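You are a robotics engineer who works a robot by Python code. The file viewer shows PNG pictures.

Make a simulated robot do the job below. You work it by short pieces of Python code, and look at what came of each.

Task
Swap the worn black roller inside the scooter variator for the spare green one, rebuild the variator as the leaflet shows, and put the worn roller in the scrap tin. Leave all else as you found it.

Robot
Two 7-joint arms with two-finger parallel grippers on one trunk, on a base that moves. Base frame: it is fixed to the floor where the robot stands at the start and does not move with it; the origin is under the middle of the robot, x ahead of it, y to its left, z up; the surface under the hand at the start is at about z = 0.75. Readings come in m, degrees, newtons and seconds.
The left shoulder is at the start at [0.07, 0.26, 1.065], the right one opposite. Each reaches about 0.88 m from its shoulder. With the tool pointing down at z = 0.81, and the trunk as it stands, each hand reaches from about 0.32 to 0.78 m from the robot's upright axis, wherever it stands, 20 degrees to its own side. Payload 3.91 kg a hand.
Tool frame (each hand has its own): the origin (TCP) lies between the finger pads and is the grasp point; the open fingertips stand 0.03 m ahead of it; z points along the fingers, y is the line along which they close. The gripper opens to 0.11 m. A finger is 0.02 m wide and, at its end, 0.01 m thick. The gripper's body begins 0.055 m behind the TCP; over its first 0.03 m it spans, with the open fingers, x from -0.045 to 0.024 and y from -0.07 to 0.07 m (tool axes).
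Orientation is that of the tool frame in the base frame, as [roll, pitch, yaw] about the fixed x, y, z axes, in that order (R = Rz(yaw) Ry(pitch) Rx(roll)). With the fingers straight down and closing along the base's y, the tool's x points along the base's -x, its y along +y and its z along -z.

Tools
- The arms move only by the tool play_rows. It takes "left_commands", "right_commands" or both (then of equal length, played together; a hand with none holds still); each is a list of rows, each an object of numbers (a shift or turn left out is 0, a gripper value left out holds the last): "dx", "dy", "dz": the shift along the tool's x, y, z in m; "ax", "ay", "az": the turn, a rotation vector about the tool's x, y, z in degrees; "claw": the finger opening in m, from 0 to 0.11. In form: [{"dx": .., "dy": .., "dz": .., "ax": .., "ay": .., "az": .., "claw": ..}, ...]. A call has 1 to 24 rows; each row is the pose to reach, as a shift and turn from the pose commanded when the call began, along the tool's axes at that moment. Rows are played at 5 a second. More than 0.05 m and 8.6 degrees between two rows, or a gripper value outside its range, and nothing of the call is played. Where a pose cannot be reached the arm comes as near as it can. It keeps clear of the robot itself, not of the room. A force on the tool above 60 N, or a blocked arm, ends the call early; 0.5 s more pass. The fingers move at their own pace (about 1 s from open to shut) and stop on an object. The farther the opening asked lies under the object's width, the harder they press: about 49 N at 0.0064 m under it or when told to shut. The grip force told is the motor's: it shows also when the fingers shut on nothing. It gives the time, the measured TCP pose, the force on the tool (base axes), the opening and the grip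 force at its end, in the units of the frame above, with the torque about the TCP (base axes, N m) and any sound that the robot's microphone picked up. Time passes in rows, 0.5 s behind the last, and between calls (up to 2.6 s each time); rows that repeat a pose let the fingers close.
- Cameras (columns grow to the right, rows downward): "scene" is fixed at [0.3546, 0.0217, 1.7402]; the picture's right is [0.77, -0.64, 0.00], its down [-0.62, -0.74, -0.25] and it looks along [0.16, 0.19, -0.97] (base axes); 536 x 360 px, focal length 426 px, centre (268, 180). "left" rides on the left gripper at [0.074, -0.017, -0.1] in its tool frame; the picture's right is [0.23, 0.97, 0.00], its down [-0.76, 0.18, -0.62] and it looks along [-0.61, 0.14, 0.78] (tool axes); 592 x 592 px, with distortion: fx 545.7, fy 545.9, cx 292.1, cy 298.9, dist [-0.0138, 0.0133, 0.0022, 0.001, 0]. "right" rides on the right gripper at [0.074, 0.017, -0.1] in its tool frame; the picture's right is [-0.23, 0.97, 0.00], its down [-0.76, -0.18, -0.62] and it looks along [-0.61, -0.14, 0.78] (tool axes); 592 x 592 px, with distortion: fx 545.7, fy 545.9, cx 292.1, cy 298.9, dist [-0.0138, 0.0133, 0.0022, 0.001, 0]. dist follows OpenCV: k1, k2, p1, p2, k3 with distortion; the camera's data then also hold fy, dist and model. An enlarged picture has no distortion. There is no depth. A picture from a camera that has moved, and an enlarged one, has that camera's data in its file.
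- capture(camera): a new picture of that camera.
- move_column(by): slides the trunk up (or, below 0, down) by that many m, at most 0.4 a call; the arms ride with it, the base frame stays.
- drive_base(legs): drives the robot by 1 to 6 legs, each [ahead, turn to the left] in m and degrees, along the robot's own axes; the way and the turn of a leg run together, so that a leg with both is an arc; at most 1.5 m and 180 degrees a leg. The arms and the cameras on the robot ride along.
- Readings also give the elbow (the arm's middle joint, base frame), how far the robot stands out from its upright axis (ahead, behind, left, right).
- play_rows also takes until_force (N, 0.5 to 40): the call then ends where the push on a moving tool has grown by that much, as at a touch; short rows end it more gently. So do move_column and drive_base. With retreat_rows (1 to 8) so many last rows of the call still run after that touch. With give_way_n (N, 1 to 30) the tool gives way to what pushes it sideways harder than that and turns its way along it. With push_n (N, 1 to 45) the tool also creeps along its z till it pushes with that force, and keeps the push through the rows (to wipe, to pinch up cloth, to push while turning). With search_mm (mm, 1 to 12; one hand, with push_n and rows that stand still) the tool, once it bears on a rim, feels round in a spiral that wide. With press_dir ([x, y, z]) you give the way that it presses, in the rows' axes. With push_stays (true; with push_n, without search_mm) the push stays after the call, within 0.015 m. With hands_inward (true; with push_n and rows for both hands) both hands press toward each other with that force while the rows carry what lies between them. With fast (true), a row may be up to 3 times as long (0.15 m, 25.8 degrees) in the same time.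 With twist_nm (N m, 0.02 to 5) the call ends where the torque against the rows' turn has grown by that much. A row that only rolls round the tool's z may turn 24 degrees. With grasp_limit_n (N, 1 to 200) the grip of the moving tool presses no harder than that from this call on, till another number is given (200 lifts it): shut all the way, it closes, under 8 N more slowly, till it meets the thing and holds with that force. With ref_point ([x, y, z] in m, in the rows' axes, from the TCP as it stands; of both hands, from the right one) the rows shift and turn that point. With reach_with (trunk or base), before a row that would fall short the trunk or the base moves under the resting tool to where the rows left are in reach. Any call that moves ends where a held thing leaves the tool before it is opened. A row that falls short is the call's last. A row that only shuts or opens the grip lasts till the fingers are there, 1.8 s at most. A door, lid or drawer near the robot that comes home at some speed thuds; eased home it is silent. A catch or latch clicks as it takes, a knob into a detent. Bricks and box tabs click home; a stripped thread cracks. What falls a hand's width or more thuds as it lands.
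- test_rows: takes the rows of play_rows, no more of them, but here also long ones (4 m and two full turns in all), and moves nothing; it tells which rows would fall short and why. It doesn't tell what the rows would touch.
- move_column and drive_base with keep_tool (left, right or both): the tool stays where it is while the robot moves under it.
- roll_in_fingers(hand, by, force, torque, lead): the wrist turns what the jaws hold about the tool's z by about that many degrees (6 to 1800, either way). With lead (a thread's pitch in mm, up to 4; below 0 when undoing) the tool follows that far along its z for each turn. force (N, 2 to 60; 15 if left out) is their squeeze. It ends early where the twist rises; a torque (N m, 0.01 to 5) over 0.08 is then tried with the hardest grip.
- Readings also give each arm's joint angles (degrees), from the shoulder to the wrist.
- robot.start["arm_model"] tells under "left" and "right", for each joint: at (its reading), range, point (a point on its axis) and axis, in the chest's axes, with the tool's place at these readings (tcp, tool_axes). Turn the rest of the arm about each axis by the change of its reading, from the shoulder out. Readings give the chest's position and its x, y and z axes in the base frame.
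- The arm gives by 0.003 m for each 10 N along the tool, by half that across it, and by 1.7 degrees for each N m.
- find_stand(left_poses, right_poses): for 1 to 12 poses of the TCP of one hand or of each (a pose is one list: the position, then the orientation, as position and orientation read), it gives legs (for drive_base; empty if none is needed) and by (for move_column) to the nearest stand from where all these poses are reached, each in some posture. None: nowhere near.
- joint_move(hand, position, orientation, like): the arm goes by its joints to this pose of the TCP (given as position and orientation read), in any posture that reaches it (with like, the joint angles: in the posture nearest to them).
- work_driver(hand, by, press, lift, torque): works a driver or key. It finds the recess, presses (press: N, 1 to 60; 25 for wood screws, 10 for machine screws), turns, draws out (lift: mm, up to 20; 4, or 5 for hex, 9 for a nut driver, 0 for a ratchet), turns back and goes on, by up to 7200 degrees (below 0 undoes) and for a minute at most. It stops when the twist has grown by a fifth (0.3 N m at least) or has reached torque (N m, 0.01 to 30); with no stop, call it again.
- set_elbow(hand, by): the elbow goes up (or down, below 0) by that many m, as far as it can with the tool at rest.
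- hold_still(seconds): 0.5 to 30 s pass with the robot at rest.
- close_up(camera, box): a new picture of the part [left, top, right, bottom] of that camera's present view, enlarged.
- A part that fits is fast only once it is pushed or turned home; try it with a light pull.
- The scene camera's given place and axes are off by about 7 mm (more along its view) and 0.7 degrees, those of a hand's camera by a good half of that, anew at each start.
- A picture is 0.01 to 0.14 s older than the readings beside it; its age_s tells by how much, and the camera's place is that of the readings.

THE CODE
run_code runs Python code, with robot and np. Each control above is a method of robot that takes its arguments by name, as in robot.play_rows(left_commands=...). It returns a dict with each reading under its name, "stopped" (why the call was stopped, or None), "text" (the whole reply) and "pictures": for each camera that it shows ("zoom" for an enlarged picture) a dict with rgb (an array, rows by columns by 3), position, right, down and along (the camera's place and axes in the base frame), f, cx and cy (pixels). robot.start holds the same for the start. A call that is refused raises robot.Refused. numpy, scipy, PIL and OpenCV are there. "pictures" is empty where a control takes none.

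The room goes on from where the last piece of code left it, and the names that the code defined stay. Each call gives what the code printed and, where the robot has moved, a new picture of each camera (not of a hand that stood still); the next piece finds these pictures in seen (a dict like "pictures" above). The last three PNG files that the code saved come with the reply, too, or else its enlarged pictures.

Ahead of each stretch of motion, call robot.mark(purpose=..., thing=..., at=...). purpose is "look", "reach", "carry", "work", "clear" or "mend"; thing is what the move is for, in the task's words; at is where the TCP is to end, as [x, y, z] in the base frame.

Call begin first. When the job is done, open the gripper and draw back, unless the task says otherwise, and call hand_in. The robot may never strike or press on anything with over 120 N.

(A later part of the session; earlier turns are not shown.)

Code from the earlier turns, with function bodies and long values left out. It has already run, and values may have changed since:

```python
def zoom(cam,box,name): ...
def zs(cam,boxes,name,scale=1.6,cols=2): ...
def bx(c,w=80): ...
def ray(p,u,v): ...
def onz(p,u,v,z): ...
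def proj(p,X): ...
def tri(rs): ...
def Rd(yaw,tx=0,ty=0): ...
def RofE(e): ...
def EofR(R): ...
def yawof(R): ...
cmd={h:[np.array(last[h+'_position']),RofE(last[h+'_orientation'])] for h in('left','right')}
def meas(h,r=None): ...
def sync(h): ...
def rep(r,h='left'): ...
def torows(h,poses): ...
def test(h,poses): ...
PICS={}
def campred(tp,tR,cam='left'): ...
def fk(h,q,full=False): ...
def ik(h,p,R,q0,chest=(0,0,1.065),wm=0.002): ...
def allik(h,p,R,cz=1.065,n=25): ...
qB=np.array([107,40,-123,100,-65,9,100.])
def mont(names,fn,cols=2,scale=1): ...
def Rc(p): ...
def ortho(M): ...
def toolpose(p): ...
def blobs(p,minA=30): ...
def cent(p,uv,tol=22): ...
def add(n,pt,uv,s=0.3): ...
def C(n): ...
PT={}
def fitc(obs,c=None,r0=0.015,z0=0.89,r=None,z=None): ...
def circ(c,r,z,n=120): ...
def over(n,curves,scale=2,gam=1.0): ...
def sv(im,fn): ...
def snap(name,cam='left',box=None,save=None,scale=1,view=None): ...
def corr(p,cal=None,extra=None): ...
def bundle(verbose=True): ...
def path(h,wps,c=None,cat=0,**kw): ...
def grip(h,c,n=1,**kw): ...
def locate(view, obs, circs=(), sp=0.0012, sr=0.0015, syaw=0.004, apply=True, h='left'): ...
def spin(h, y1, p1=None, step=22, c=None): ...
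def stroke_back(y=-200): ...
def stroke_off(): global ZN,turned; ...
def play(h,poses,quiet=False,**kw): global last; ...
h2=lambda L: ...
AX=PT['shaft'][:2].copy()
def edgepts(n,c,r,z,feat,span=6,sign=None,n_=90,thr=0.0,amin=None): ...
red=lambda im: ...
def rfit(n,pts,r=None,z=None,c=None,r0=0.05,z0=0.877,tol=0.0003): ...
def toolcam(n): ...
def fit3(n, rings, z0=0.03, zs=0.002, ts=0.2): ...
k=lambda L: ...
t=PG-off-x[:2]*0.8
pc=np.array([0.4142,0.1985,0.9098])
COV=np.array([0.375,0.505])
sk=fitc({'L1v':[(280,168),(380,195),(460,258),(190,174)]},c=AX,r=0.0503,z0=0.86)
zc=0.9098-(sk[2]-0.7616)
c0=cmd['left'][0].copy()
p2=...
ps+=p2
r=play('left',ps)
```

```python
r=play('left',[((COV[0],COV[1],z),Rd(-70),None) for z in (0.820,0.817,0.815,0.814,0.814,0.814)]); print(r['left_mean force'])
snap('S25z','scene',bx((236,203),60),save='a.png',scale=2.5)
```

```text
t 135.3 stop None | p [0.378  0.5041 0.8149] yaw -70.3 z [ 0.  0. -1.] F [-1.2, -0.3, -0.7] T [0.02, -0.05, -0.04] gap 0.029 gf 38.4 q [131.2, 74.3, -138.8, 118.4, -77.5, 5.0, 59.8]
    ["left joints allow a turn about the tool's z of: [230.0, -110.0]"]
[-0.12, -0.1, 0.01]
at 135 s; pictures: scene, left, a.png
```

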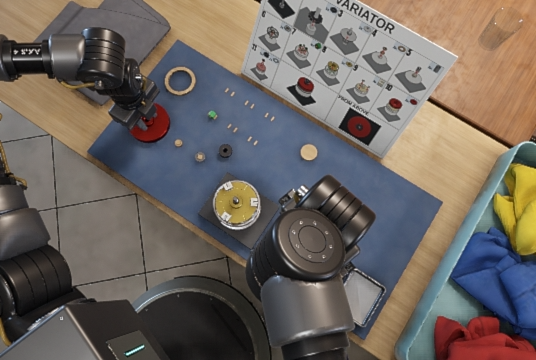

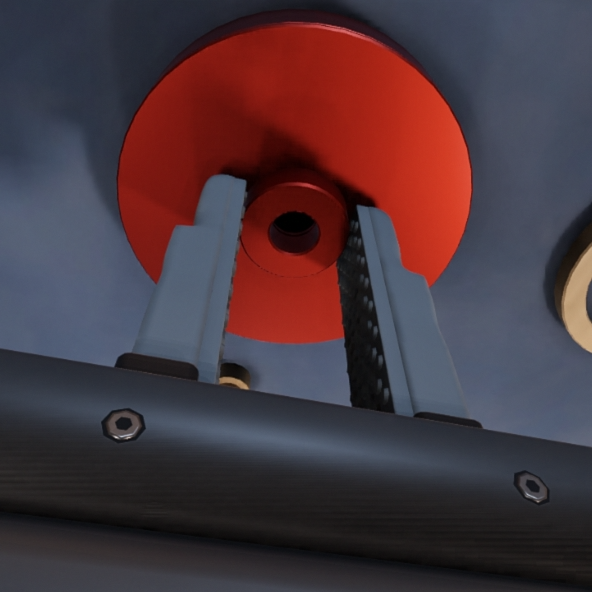

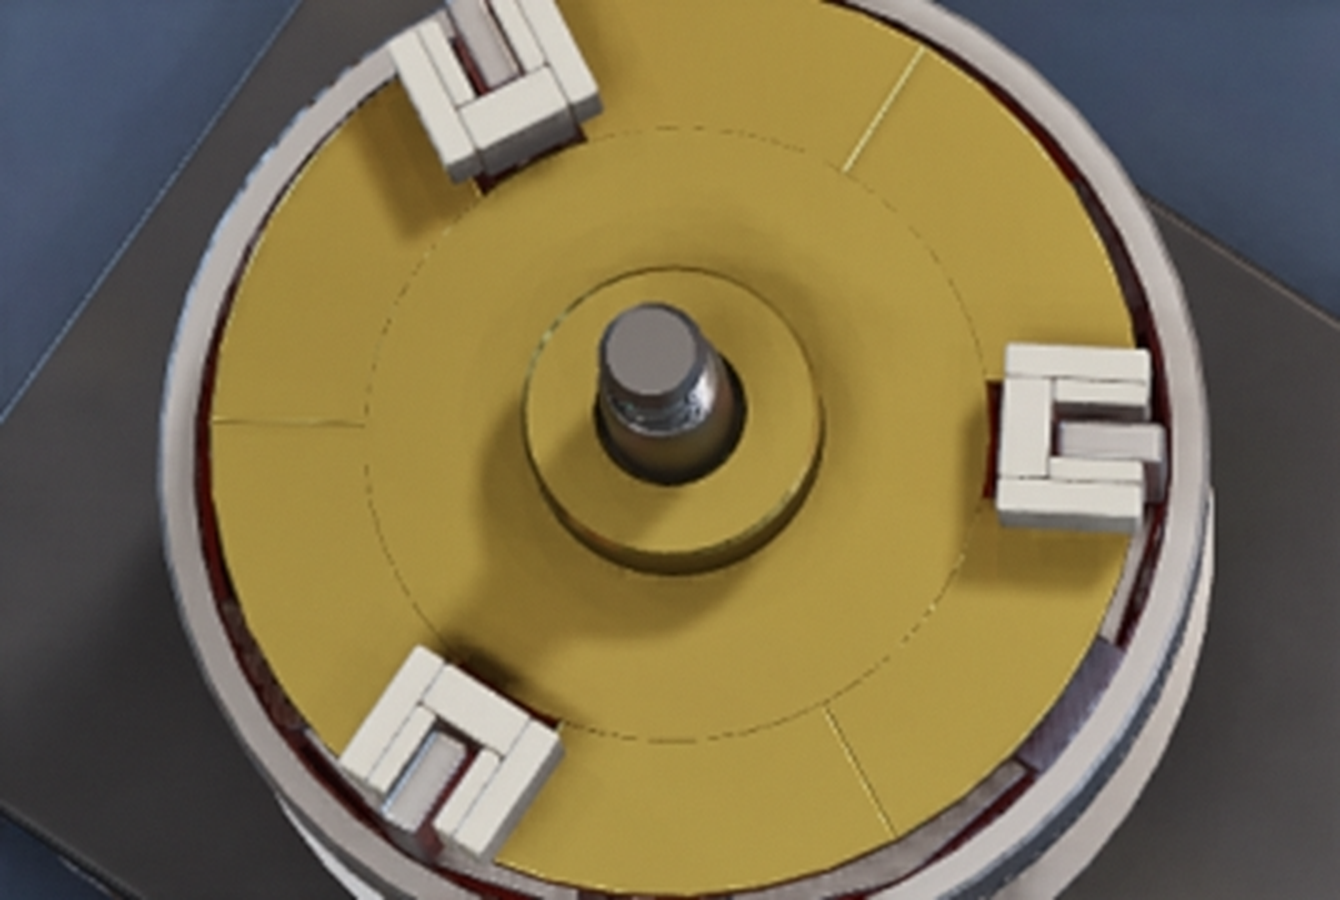

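```python
q=C('S25v')
for n,uv in dict(A=(942,405),B=(553,160),C=(522,622)).items():
    P=onz(q,uv[0]/2.5,uv[1]/2.5,0.869); d=P[:2]-AX; print(n,P,np.hypot(*d),np.degrees(np.arctan2(d[1],d[0])))
robot.mark(purpose='clear',thing='red cover',at=[COV[0],COV[1],0.86])
r=play('left',[((COV[0],COV[1],0.814),Rd(-70),0.042)],quiet=True)
snap('L26'); snap('L26w','left',[205,140,375,310])
gB=AX+0.0375*np.array([np.cos(np.radians(79)),np.sin(np.radians(79))])
robot.mark(purpose='reach',thing='slide guide',at=[gB[0],gB[1],0.894])
ps=path('left',[((COV[0],COV[1],0.875),Rd(-72)),((0.405,0.34,0.955),Rd(-92)),((gB[0],gB[1]+0.003,0.945),Rd(-101))],blend=0.03,c=0.027,cat=0.4)
print(np.array([p[0] for p in ps]))
r=play('left',ps)
snap('L27'); snap('L27g','left',[225,80,365,220],save='a.png',scale=2)
```

```text
A [0.4433 0.1741 0.869 ] 0.03729304601399887 -39.56351648315684
B [0.4227 0.2356 0.869 ] 0.0386176913759788 77.8392688348918
C [0.3796 0.1866 0.869 ] 0.036793588818033476 -162.1220530496359
[[0.375  0.505  0.8228]
 [0.375  0.5049 0.849 ]
 [0.3771 0.4937 0.8769]
 [0.3821 0.4658 0.894 ]
 [0.3878 0.4346 0.9091]
 [0.3935 0.4035 0.9242]
 [0.3991 0.3724 0.9393]
 [0.4048 0.3406 0.9508]
 [0.4104 0.3068 0.9518]
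 [0.4161 0.2722 0.9484]
 [0.4203 0.2463 0.9458]
 [0.4218 0.2377 0.945 ]]
t 139.0 stop None | p [0.4226 0.2364 0.9442] yaw -101.5 z [ 0.0003 -0.0072 -1.    ] F [-0.1, -0.3, 0.1] T [0.0, 0.03, -0.01] gap 0.0272 gf 0.0 q [133.1, 33.9, -119.6, 127.8, -65.5, 25.4, 78.8]
    ["left joints allow a turn about the tool's z of: [250.0, -90.0]"]
at 139 s; pictures: scene, left, a.png
```

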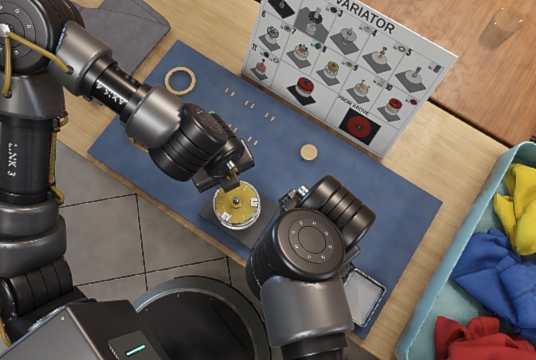

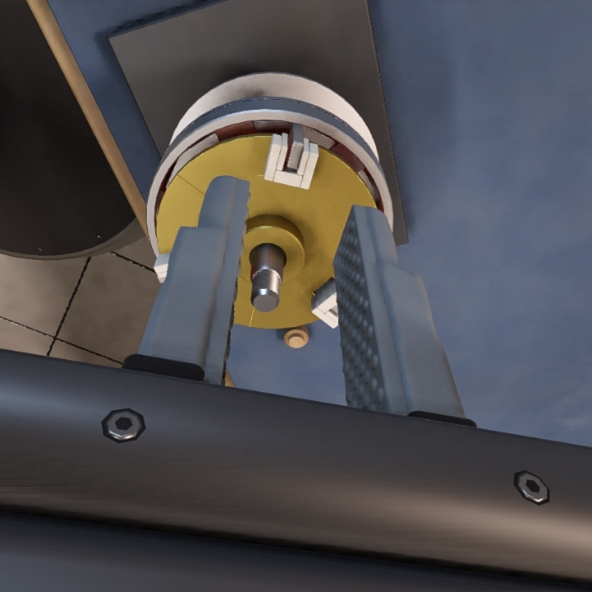

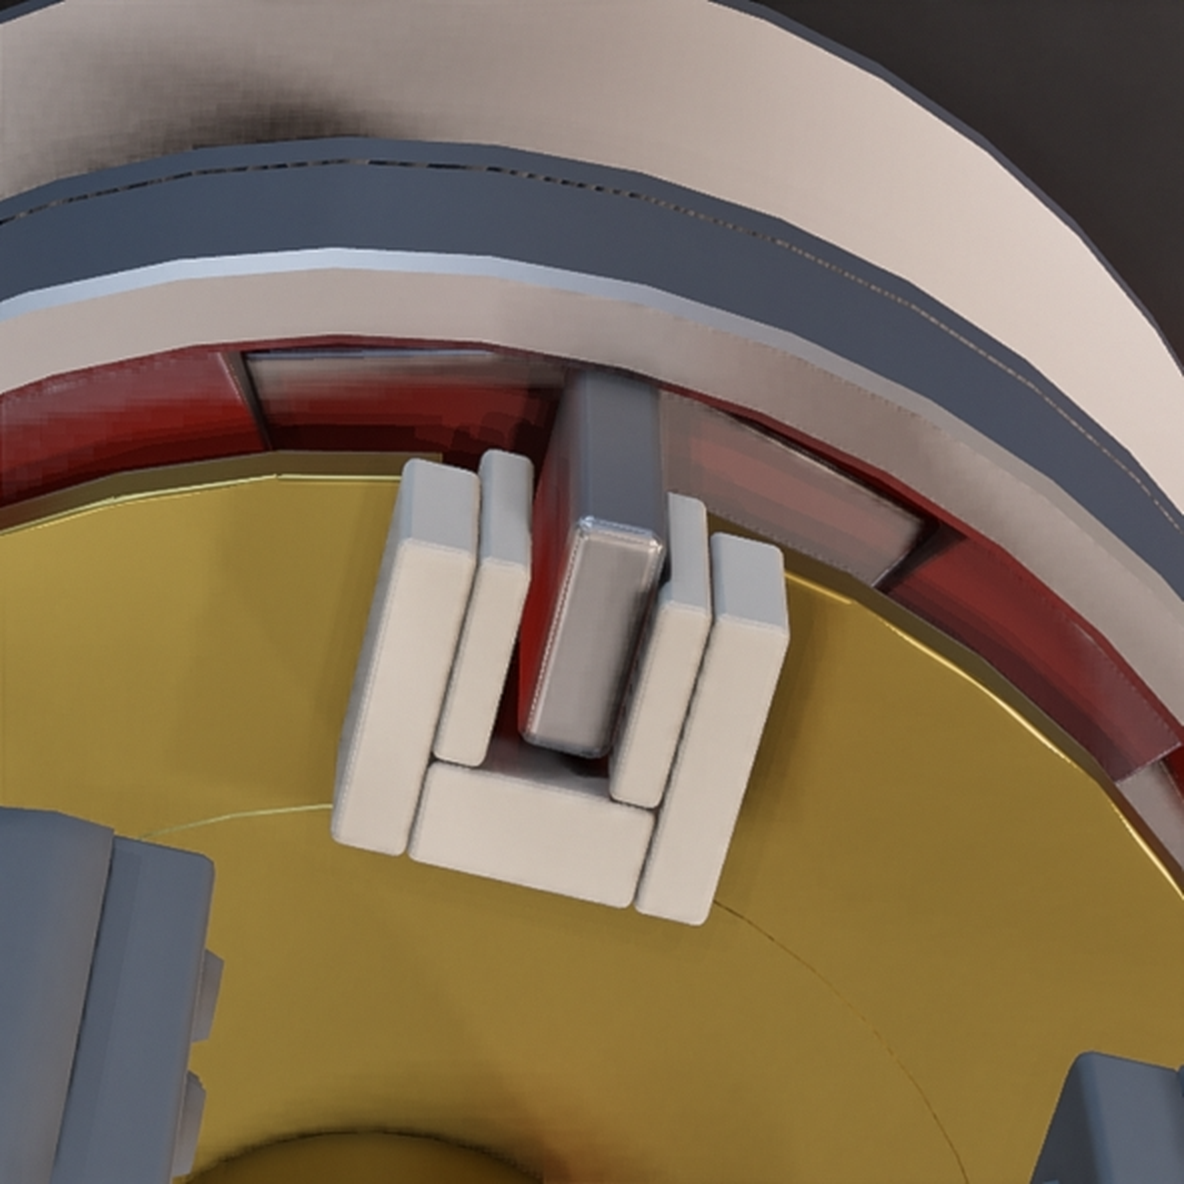

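```python
snap('L27s','left',[215,205,335,355]); snap('L27v','left',[140,80,400,340])
print(PICS['L27s']['rgb'].shape, proj(C('L27s'),[PT['shaft'],PT['peg3']]))
sv(np.hstack([over('L27s',[],1),over('L27v',[],1)]),'a.png'); sv(over('L27v',[]),'b.png')
```

```text
(592, 592, 3) [[267.704  396.0813]
 [383.8444 541.1831]]
at 139 s; pictures: a.png, b.png
```

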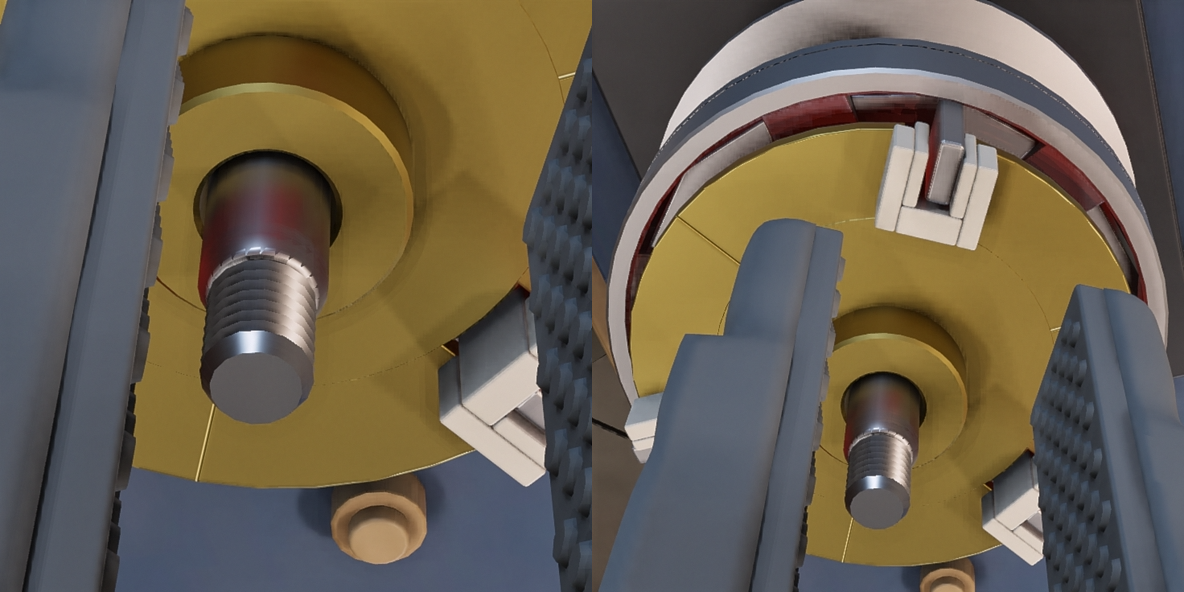

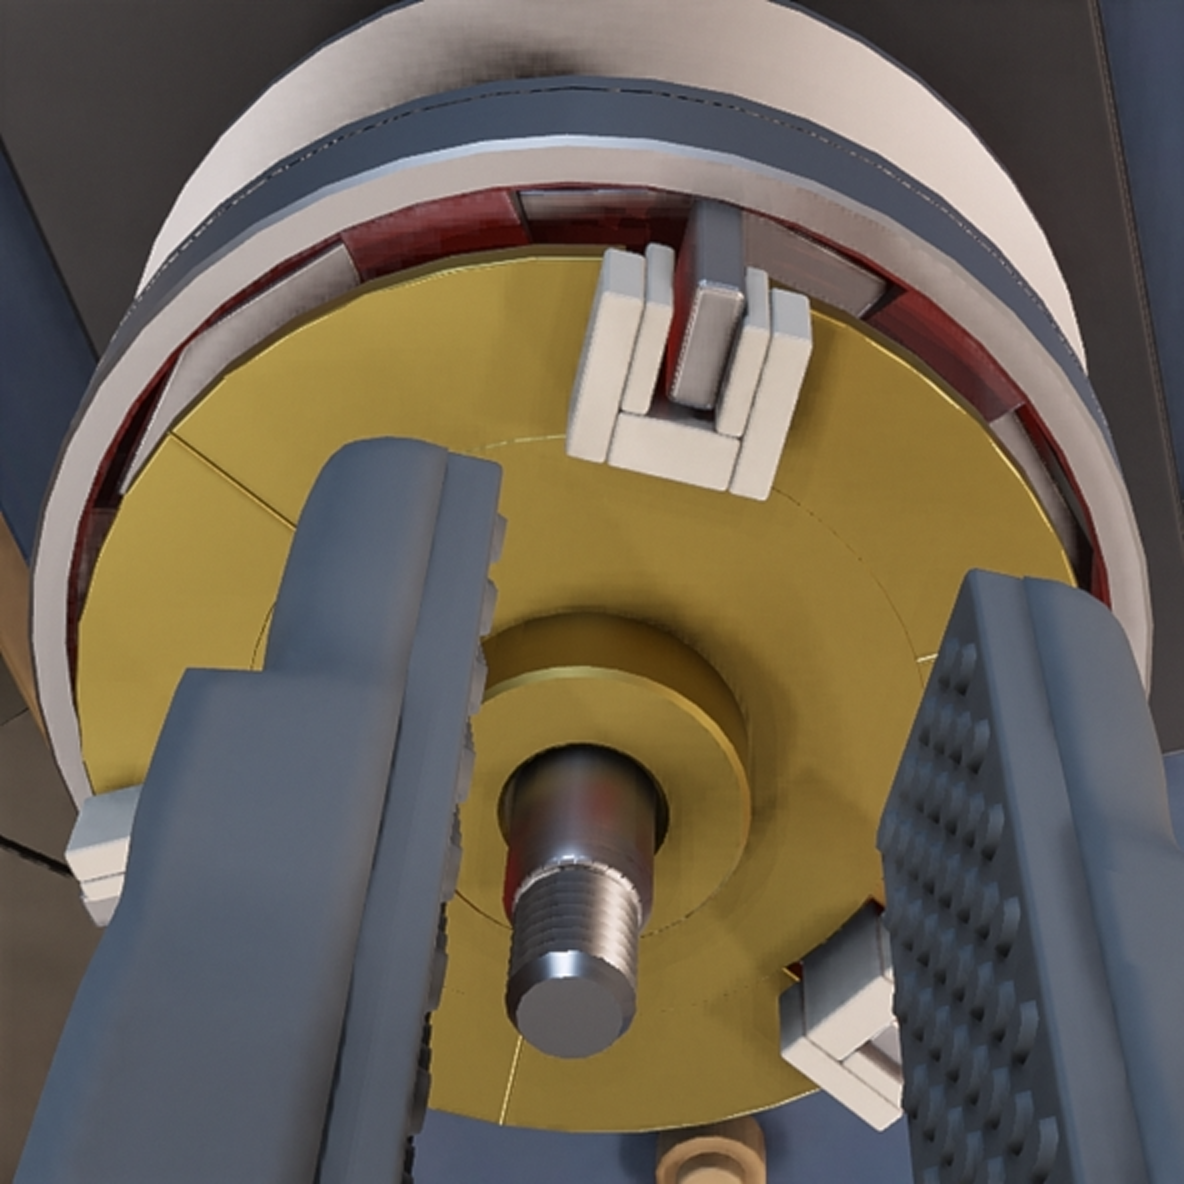

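```python
x=locate('L27',[('L27s',PT['shaft'],(256,388)),('L27s',PT['peg3'],(379,538))],sp=0.001,sr=0.002,apply=False)
print('plate edge',fitc({'L27v':h2([(510,258),(176,430),(82,625),(88,770),(1070,570),(940,390),(560,1130),(720,1118)])},c=AX,r0=0.045,z0=0.86))
print('plate edge free',fitc({'L27v':h2([(510,258),(176,430),(82,625),(88,770),(1070,570),(940,390),(560,1130),(720,1118)]),'S25z':[(u/2.5,v/2.5) for u,v in[(214,420),(920,47),(897,835),(680,892),(1130,320),(300,190)]]},r0=0.045,z0=0.86))
print('hub top',fitc({'L27s':[(265,94),(407,210),(360,125),(370,295),(160,285),(180,120)]},c=AX,r0=0.013,z0=0.87))
print('hub bot',fitc({'L27s':[(275,33),(370,68),(190,60)]},c=AX,r=0.014,z0=0.86))
print('rim top',fitc({'L27v':h2([(570,147),(300,215),(850,210),(36,620),(1143,640),(1060,420)])},c=AX,r0=0.05,z0=0.857))
g=dict(o1=((400,540),(390,45)),o2=((788,628),None),i1=((330,838),(452,182)),i2=((708,927),(601,93)))
# B seen from the scene: i1 = inner corner on the -x side
for k_,(a,b_) in g.items():
    if b_: print(k_,tri([ray(C('L27g'),a[0]/2,a[1]/2),ray(C('S25z'),b_[0]/2.5,b_[1]/2.5)]))
for z in(0.868,0.870):
    P={k_:onz(C('L27g'),a[0]/2,a[1]/2,z) for k_,(a,b_) in g.items()}; print(z,P,np.linalg.norm(P['o1']-P['o2']),np.linalg.norm(P['i1']-P['i2']),np.linalg.norm(P['o1']-P['i1']))
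```

```text
locate L27 [ 1.03 -0.58  0.33  0.32  0.18 -0.46] sd [0.18 0.62 0.79 1.27 1.84 2.37] cost 0.8 -> [0.4228 0.2371 0.9453]
plate edge (array([0.4146, 0.1979]), 0.0442, 0.8639, 'rms mm 0.11')
plate edge free (array([0.4146, 0.198 ]), 0.0438, 0.8642, 'rms mm 0.41')
hub top (array([0.4146, 0.1979]), 0.0136, 0.8751, 'rms mm 0.09')
hub bot (array([0.4146, 0.1979]), 0.014, 0.8645, 'rms mm 0.31')
rim top (array([0.4146, 0.1979]), 0.0494, 0.8551, 'rms mm 0.56')
o1 (array([0.4155, 0.2427, 0.8721]), [0.0003080234031328372, 0.0003080234031329013])
i1 (array([0.4125, 0.2289, 0.8703]), [3.3560913470807226e-05, 3.356091347074913e-05])
i2 (array([0.4285, 0.2265, 0.8723]), [5.5234483889729196e-05, 5.5234483889765036e-05])
0.868 {'o1': array([0.4151, 0.2411, 0.868 ]), 'o2': array([0.4312, 0.238 , 0.868 ]), 'i1': array([0.4124, 0.2278, 0.868 ]), 'i2': array([0.4287, 0.2243, 0.868 ])} 0.01637336370231967 0.01668240304596286 0.013552166284491844
0.87 {'o1': array([0.4152, 0.2419, 0.87  ]), 'o2': array([0.4311, 0.2388, 0.87  ]), 'i1': array([0.4125, 0.2287, 0.87  ]), 'i2': array([0.4286, 0.2253, 0.87  ])} 0.016191814650093204 0.016497427342929704 0.013401898875222976
at 139 s; pictures: none, as the robot has not moved
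```

```python
ZG=0.8722
def quad(n,pts,z,sc=2):
    P=np.array([onz(C(n),u/sc,v/sc,z) for u,v in pts])[:,:2] # o1,o2,i2,i1
    c=P.mean(0); rad=(P[0]+P[1]-P[2]-P[3])/2; tan=(P[1]+P[2]-P[0]-P[3])/2
    a1=np.degrees(np.arctan2(rad[1],rad[0])); t2=np.array([-tan[1],tan[0]]); t2*=np.sign(t2@rad); a2=np.degrees(np.arctan2(t2[1],t2[0]))
    d=c-AX
    print(n,'c',c,'len %.1f wid %.1f'%(1000*np.linalg.norm(rad),1000*np.linalg.norm(tan)),'ang %.1f %.1f'%(a1,a2),'polar r %.1f a %.1f'%(1000*np.hypot(*d),np.degrees(np.arctan2(d[1],d[0]))))
    return c,(a1+a2)/2
cB,aB=quad('L27g',[(398,538),(791,628),(708,928),(329,838)],ZG)
quad('L27g',[(581,523),(664,541),(607,760),(523,740)],ZG)
BIAS=np.array([0.0008,-0.0006,0.0008])
tg=np.r_[cB,0.8973]-BIAS
r=play('left',path('left',[(tg,Rd(aB-180))],v=0.016))
snap('L28'); snap('L28g','left',[225,150,365,290],save='a.png',scale=2)
```

```text
L27g c [0.4218 0.2347] len 13.5 wid 16.3 ang 79.0 78.5 polar r 37.5 a 78.9
L27g c [0.4231 0.2388] len 9.5 wid 3.5 ang 78.5 79.0 polar r 41.8 a 78.2
t 140.6 stop None | p [0.4214 0.2335 0.8963] yaw -101.3 z [-0.  0. -1.] F [0.5, 0.1, 0.2] T [0.03, 0.03, 0.02] gap 0.0272 gf 0.1 q [126.5, 33.2, -120.7, 129.5, -64.1, 17.5, 80.8]
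    ["left joints allow a turn about the tool's z of: [250.0, -90.0]"]
at 141 s; pictures: scene, left, a.png
```

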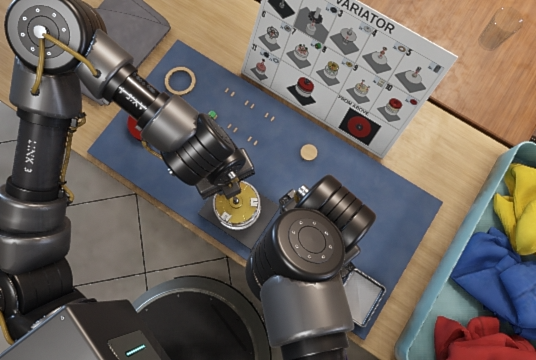

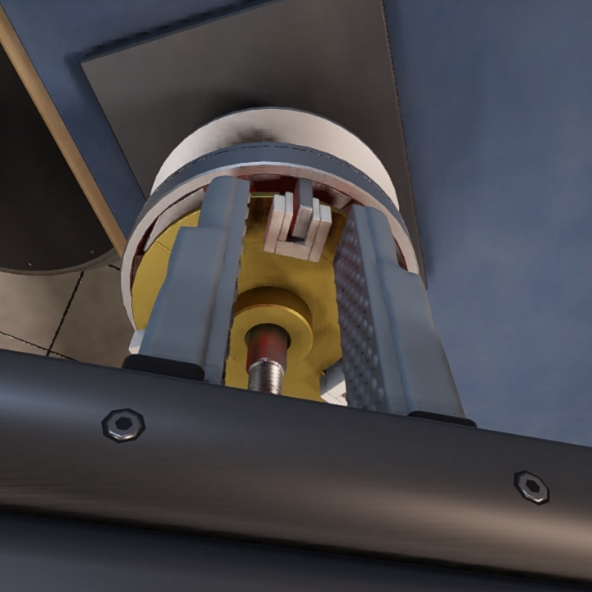

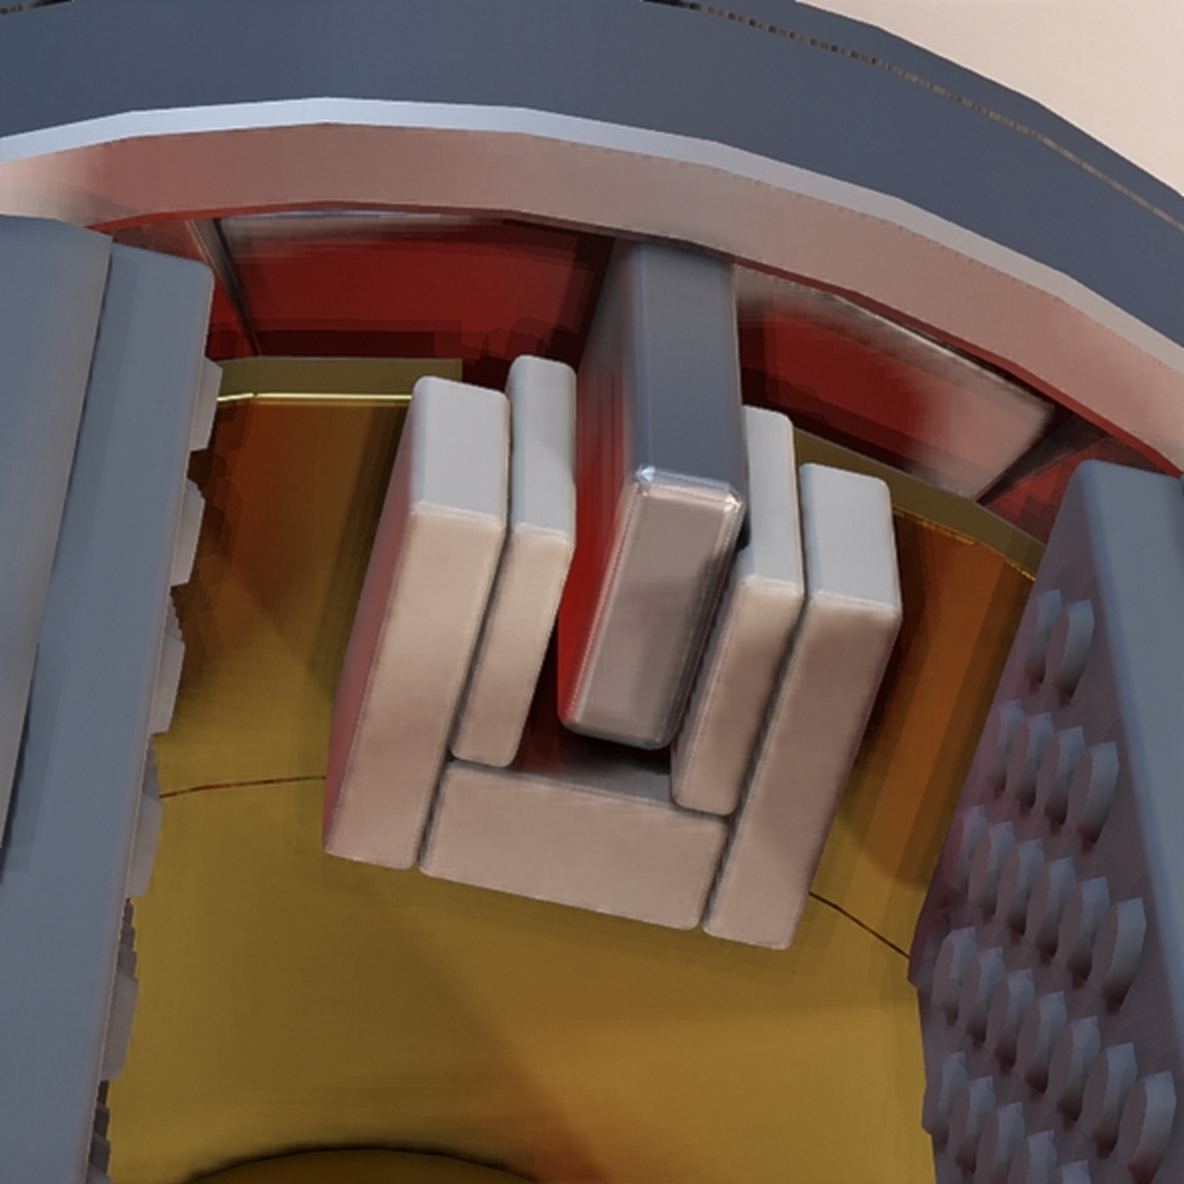

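```python
def tquad(n,pts,zt,sc=2):
    q=toolcam(n); P=np.array([onz(q,u/sc,v/sc,zt) for u,v in pts])[:,:2]
    c=P.mean(0); rad=(P[0]+P[1]-P[2]-P[3])/2; tan=(P[1]+P[2]-P[0]-P[3])/2
    a1=np.degrees(np.arctan2(rad[1],rad[0])); a2=np.degrees(np.arctan2(-tan[0],tan[1]))
    print(n,'zt',zt,'c mm',(c*1000).round(2),'len %.2f wid %.2f'%(1000*np.linalg.norm(rad),1000*np.linalg.norm(tan)),'ang %.1f %.1f'%(a1,a2)); return c
pts=[(409,512),(903,612),(791,953),(325,853)]
for zt in(0.024,0.025,0.026): tquad('L28g',pts,zt)
quad('L28g',pts,ZG)
for a,b_ in (((398,538),(409,512)),((791,628),(903,612)),((708,928),(791,953)),((329,838),(325,853)),((581,523),(635,477)),((664,541),(748,500)),((410,458),(418,376)),((487,448),(516,354))):
    print(tri([ray(C('L27g'),a[0]/2,a[1]/2),ray(C('L28g'),b_[0]/2,b_[1]/2)]))
snap('L28h','left',[205,270,345,410])
sv(over('L28h',[circ(AX,0.0136,0.8751),circ(AX,0.014,0.8645)]),'a.png')
```

```text
L28g zt 0.024 c mm [-0.38  0.91] len 13.12 wid 15.88 ang 0.1 0.1
L28g zt 0.025 c mm [-0.97  1.06] len 13.23 wid 16.00 ang 0.1 0.1
L28g zt 0.026 c mm [-1.57  1.2 ] len 13.33 wid 16.13 ang 0.1 0.1
L28g c [0.4218 0.2345] len 13.2 wid 15.9 ang 78.6 78.6 polar r 37.4 a 78.8
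(array([0.4153, 0.2439, 0.8748]), [7.404809814013417e-05, 7.404809814014702e-05])
(array([0.4309, 0.2403, 0.8735]), [7.129027922829313e-05, 7.129027922831726e-05])
(array([0.4285, 0.2261, 0.8717]), [9.740141461216174e-05, 9.740141461227596e-05])
(array([0.4127, 0.2298, 0.8723]), [0.00011660235902325209, 0.00011660235902338727])
(array([0.4224, 0.2431, 0.8707]), [4.968744842032439e-05, 4.968744842023001e-05])
(array([0.4258, 0.2428, 0.8714]), [5.3897333827398344e-05, 5.389733382736516e-05])
(array([0.4154, 0.243 , 0.864 ]), [1.60229054782083e-05, 1.6022905478244766e-05])
(array([0.4185, 0.2424, 0.8612]), [4.637915867774848e-06, 4.637915867824288e-06])
at 141 s; pictures: a.png
```

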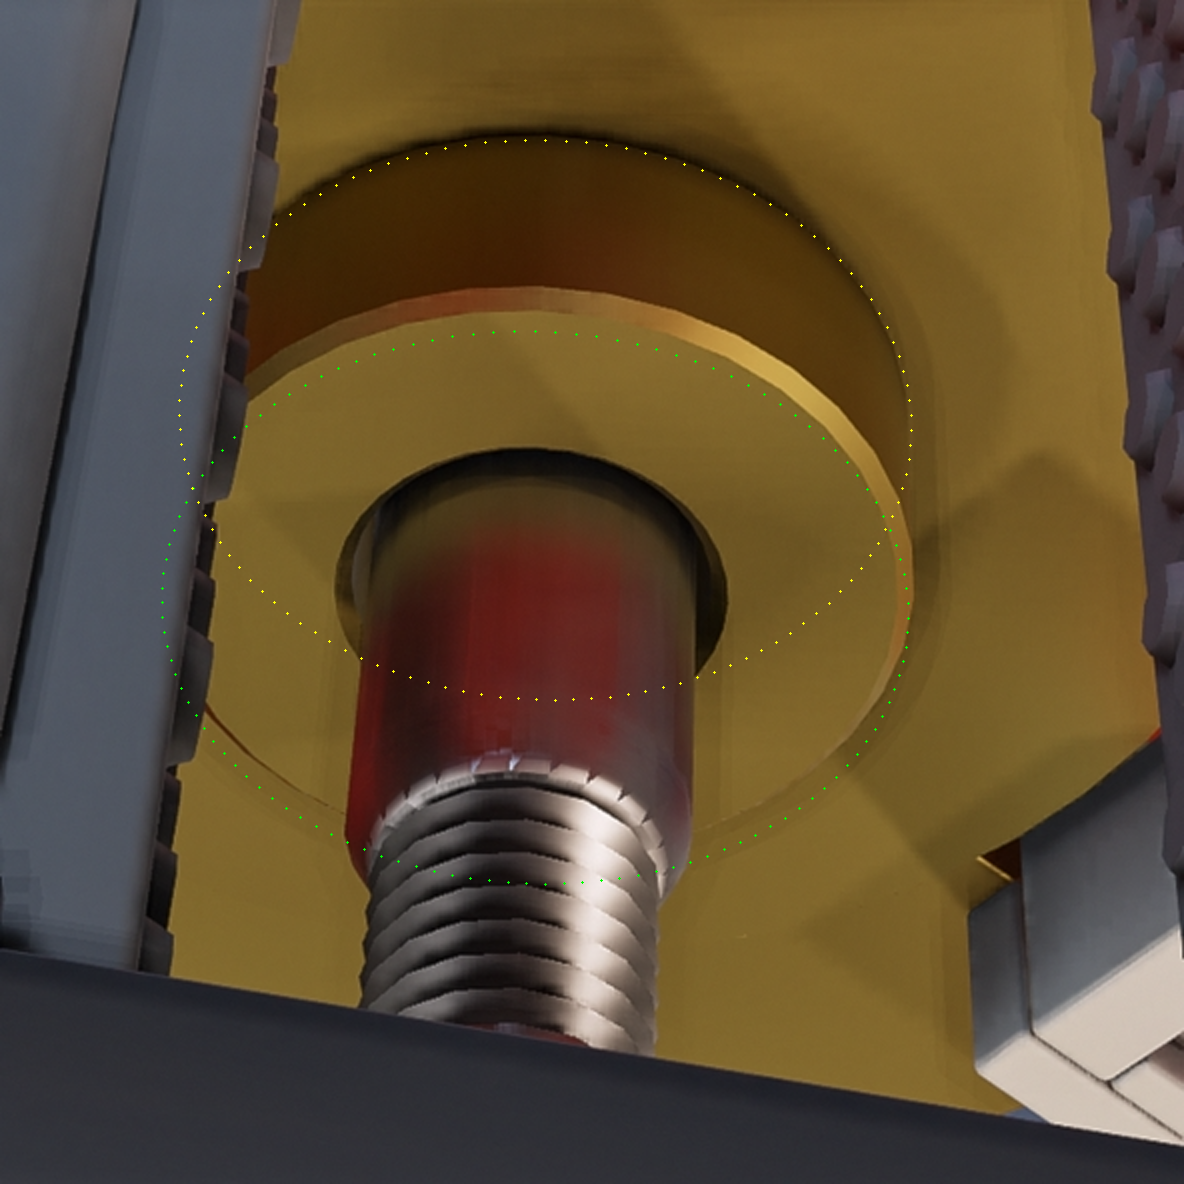

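```python
SP={'B':np.array([0.346,0.395]),'C':np.array([0.354,0.365]),'A':np.array([0.362,0.335])}
for k_,s_ in SP.items(): print(ik('left',(s_[0],s_[1],0.798),Rd(-101),qB))
yB=aB-180; R_=Rd(yB)
pg=cmd['left'][0]+R_@[-0.0007,0.0010,0]
r=play('left',[(pg,R_,None),(pg,R_,0.0135),(pg,R_,0.0135),(pg,R_,0.0135)]); print(r['left_mean force'])
snap('L29'); snap('L29g','left',[225,150,365,290])
robot.mark(purpose='carry',thing='slide guide',at=[SP['B'][0],SP['B'][1],0.798])
r=play('left',[(pg+[0,0,d],R_,None) for d in (0.002,0.006,0.012,0.018,0.022)])
snap('L30'); snap('L30g','left',[225,150,365,290]); mont(['L29g','L30g'],'a.png',scale=1.3)
```

```text
(array([ 117.3082,   65.0635, -127.3303,  137.835 ,  -73.5556,   -1.3832,
         57.8751]), np.float64(7.936073666087155e-06), np.float64(6.164999058190745))
(array([ 115.3542,   58.8967, -126.2076,  138.7615,  -71.1316,   -1.8865,
         64.4495]), np.float64(8.094419627763768e-06), np.float64(5.23846990958009))
(array([ 113.7498,   52.7385, -125.0017,  138.99  ,  -69.1136,   -2.1692,
         70.4757]), np.float64(7.977590742415836e-06), np.float64(5.01001863845849))
t 141.9 stop None | p [0.4236 0.2326 0.8971] yaw -101.7 z [-0.0017  0.0004 -1.    ] F [0.5, -0.3, 0.1] T [0.0, -0.01, -0.01] gap 0.0154 gf 13.3 q [126.8, 32.9, -121.6, 129.2, -63.3, 17.5, 80.1]
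    ["left joints allow a turn about the tool's z of: [250.0, -90.0]"]
[-0.05, 0.23, 0.16]
t 143.4 stop None | p [0.4235 0.2343 0.9188] yaw -101.8 z [-0.0017  0.0004 -1.    ] F [-0.1, -0.4, -0.3] T [-0.02, -0.01, -0.04] gap 0.0154 gf 13.4 q [129.5, 33.3, -120.4, 128.5, -64.6, 21.1, 79.5]
    ["left joints allow a turn about the tool's z of: [250.0, -90.0]"]
at 143 s; pictures: scene, left, a.png
```

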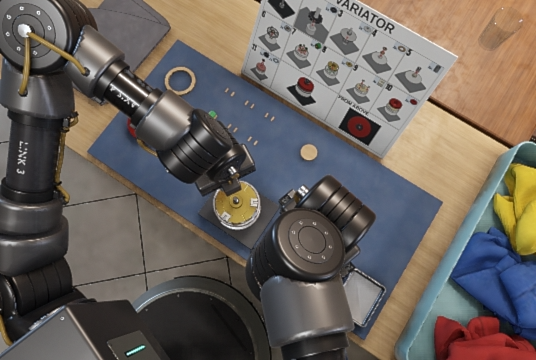

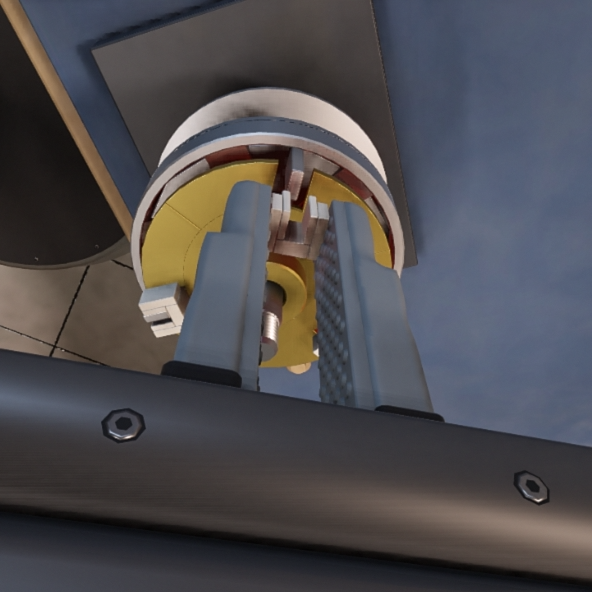

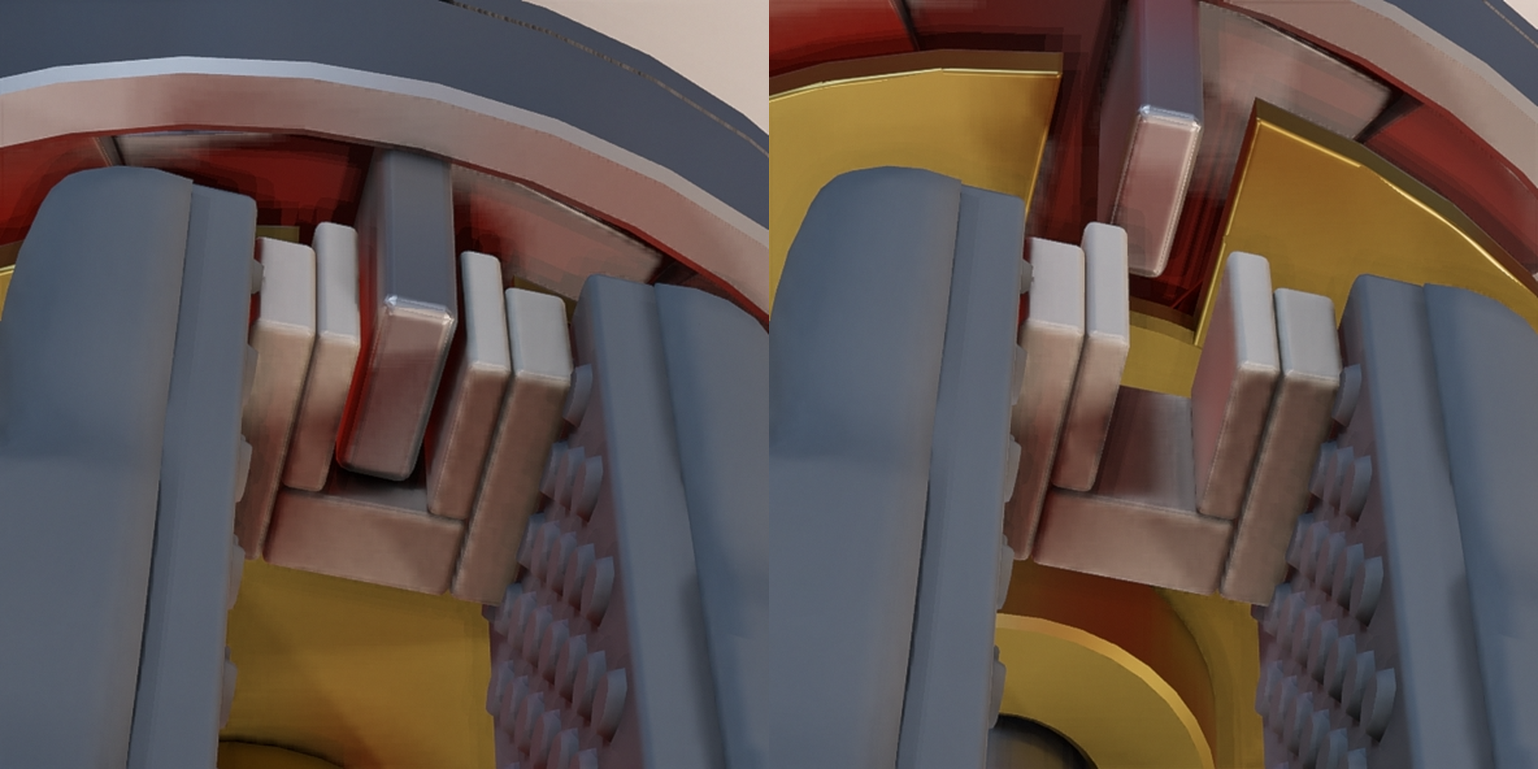

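```python
def settle(h,xy,R,z0,zmin,step=0.001,thr=0.8):
    z=z0
    while True:
        r=play(h,[((xy[0],xy[1],z),R,None)]*3,quiet=True); f=r[h+'_mean force']; print('  z',round(z,4),f)
        if f[2]>thr or z-step<zmin-1e-6: return z,f
        z-=step
s_=SP['B']; R_=Rd(-101)
ps=path('left',[((0.40,0.29,0.925),R_),((s_[0],s_[1],0.86),R_),((s_[0],s_[1],0.803),R_)],blend=0.025)
ps+=[((s_[0],s_[1],z),R_,None) for z in (0.800,0.798,0.797,0.797,0.797)]
r=play('left',ps); print(r['left_mean force'])
snap('L31'); snap('L31g','left',[225,150,365,290],save='a.png')
```

```text
t 146.5 stop None | p [0.3475 0.3947 0.7965] yaw -101.2 z [-0.  0. -1.] F [0.2, 0.1, 0.3] T [0.0, 0.0, 0.01] gap 0.0154 gf 13.8 q [121.3, 63.7, -132.5, 137.6, -70.9, -1.0, 57.4]
    ["left joints allow a turn about the tool's z of: [230.0, -110.0]"]
[-0.3, 0.01, 0.1]
at 147 s; pictures: scene, left, a.png
```

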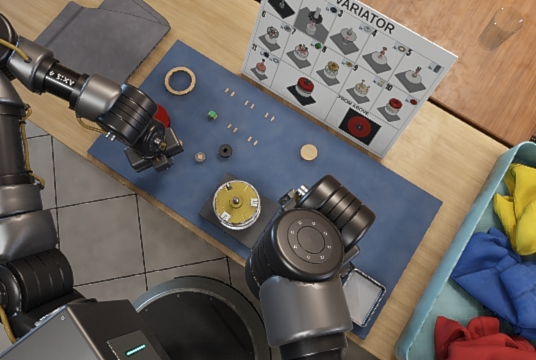

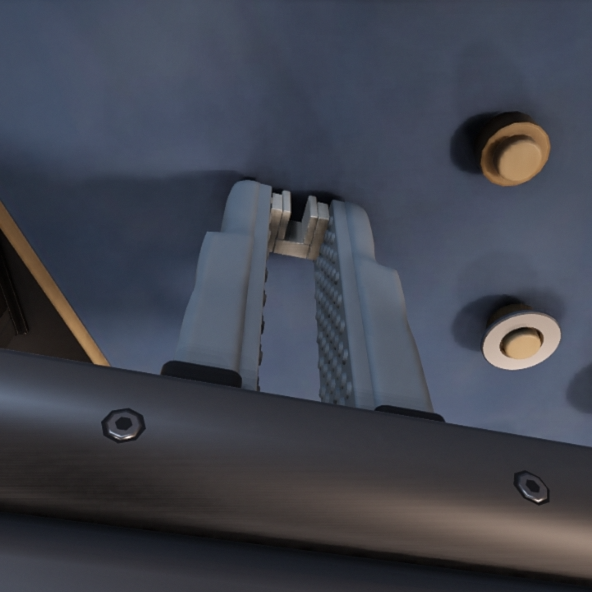

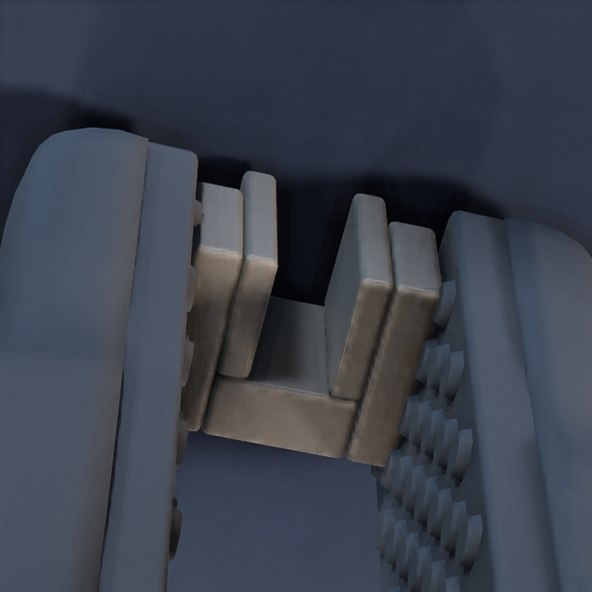

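```python
z,f=settle('left',s_,R_,0.7958,0.7935,step=0.001)
ZGM=z
robot.mark(purpose='clear',thing='slide guide',at=[s_[0],s_[1],0.83])
r=play('left',[((s_[0],s_[1],z+0.0003),R_,0.027)],quiet=True)
snap('L32'); snap('L32g','left',[225,150,365,290]); snap('L32p','left',[460,100,570,210]); snap('L32w','left',[470,285,580,395])
def pol(r_,a): return AX+r_*np.array([np.cos(np.radians(a)),np.sin(np.radians(a))])
gC=pol(0.0374,198.7); RC_=Rd(-161.3)
robot.mark(purpose='reach',thing='slide guide',at=[gC[0],gC[1],0.8965])
ps=path('left',[((s_[0],s_[1],0.87),Rd(-106)),((0.362,0.29,0.955),Rd(-135)),((gC[0],gC[1],0.95),Rd(-158)),((gC[0],gC[1],0.912),RC_)],blend=0.025)
test('left',ps); r=play('left',ps)
snap('L33'); snap('L33g','left',[225,110,365,250],save='b.png',scale=2); mont(['L32g','L32p','L32w'],'a.png',cols=3)
```

```text
z 0.7958 [0.03, 0.04, -0.34]
  z 0.7948 [-0.2, -0.23, 1.78]
every row is in reach
t 151.8 stop None | p [0.3806 0.1845 0.9119] yaw -161.7 z [ 0.0016 -0.005  -1.    ] F [0.0, -0.5, 0.4] T [0.0, 0.01, -0.01] gap 0.0273 gf 0.0 q [126.2, 27.7, -112.3, 136.8, -63.6, 18.4, 35.6]
    ["left joints allow a turn about the tool's z of: [200.0, -130.0]"]
at 152 s; pictures: scene, left, b.png, a.png
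```

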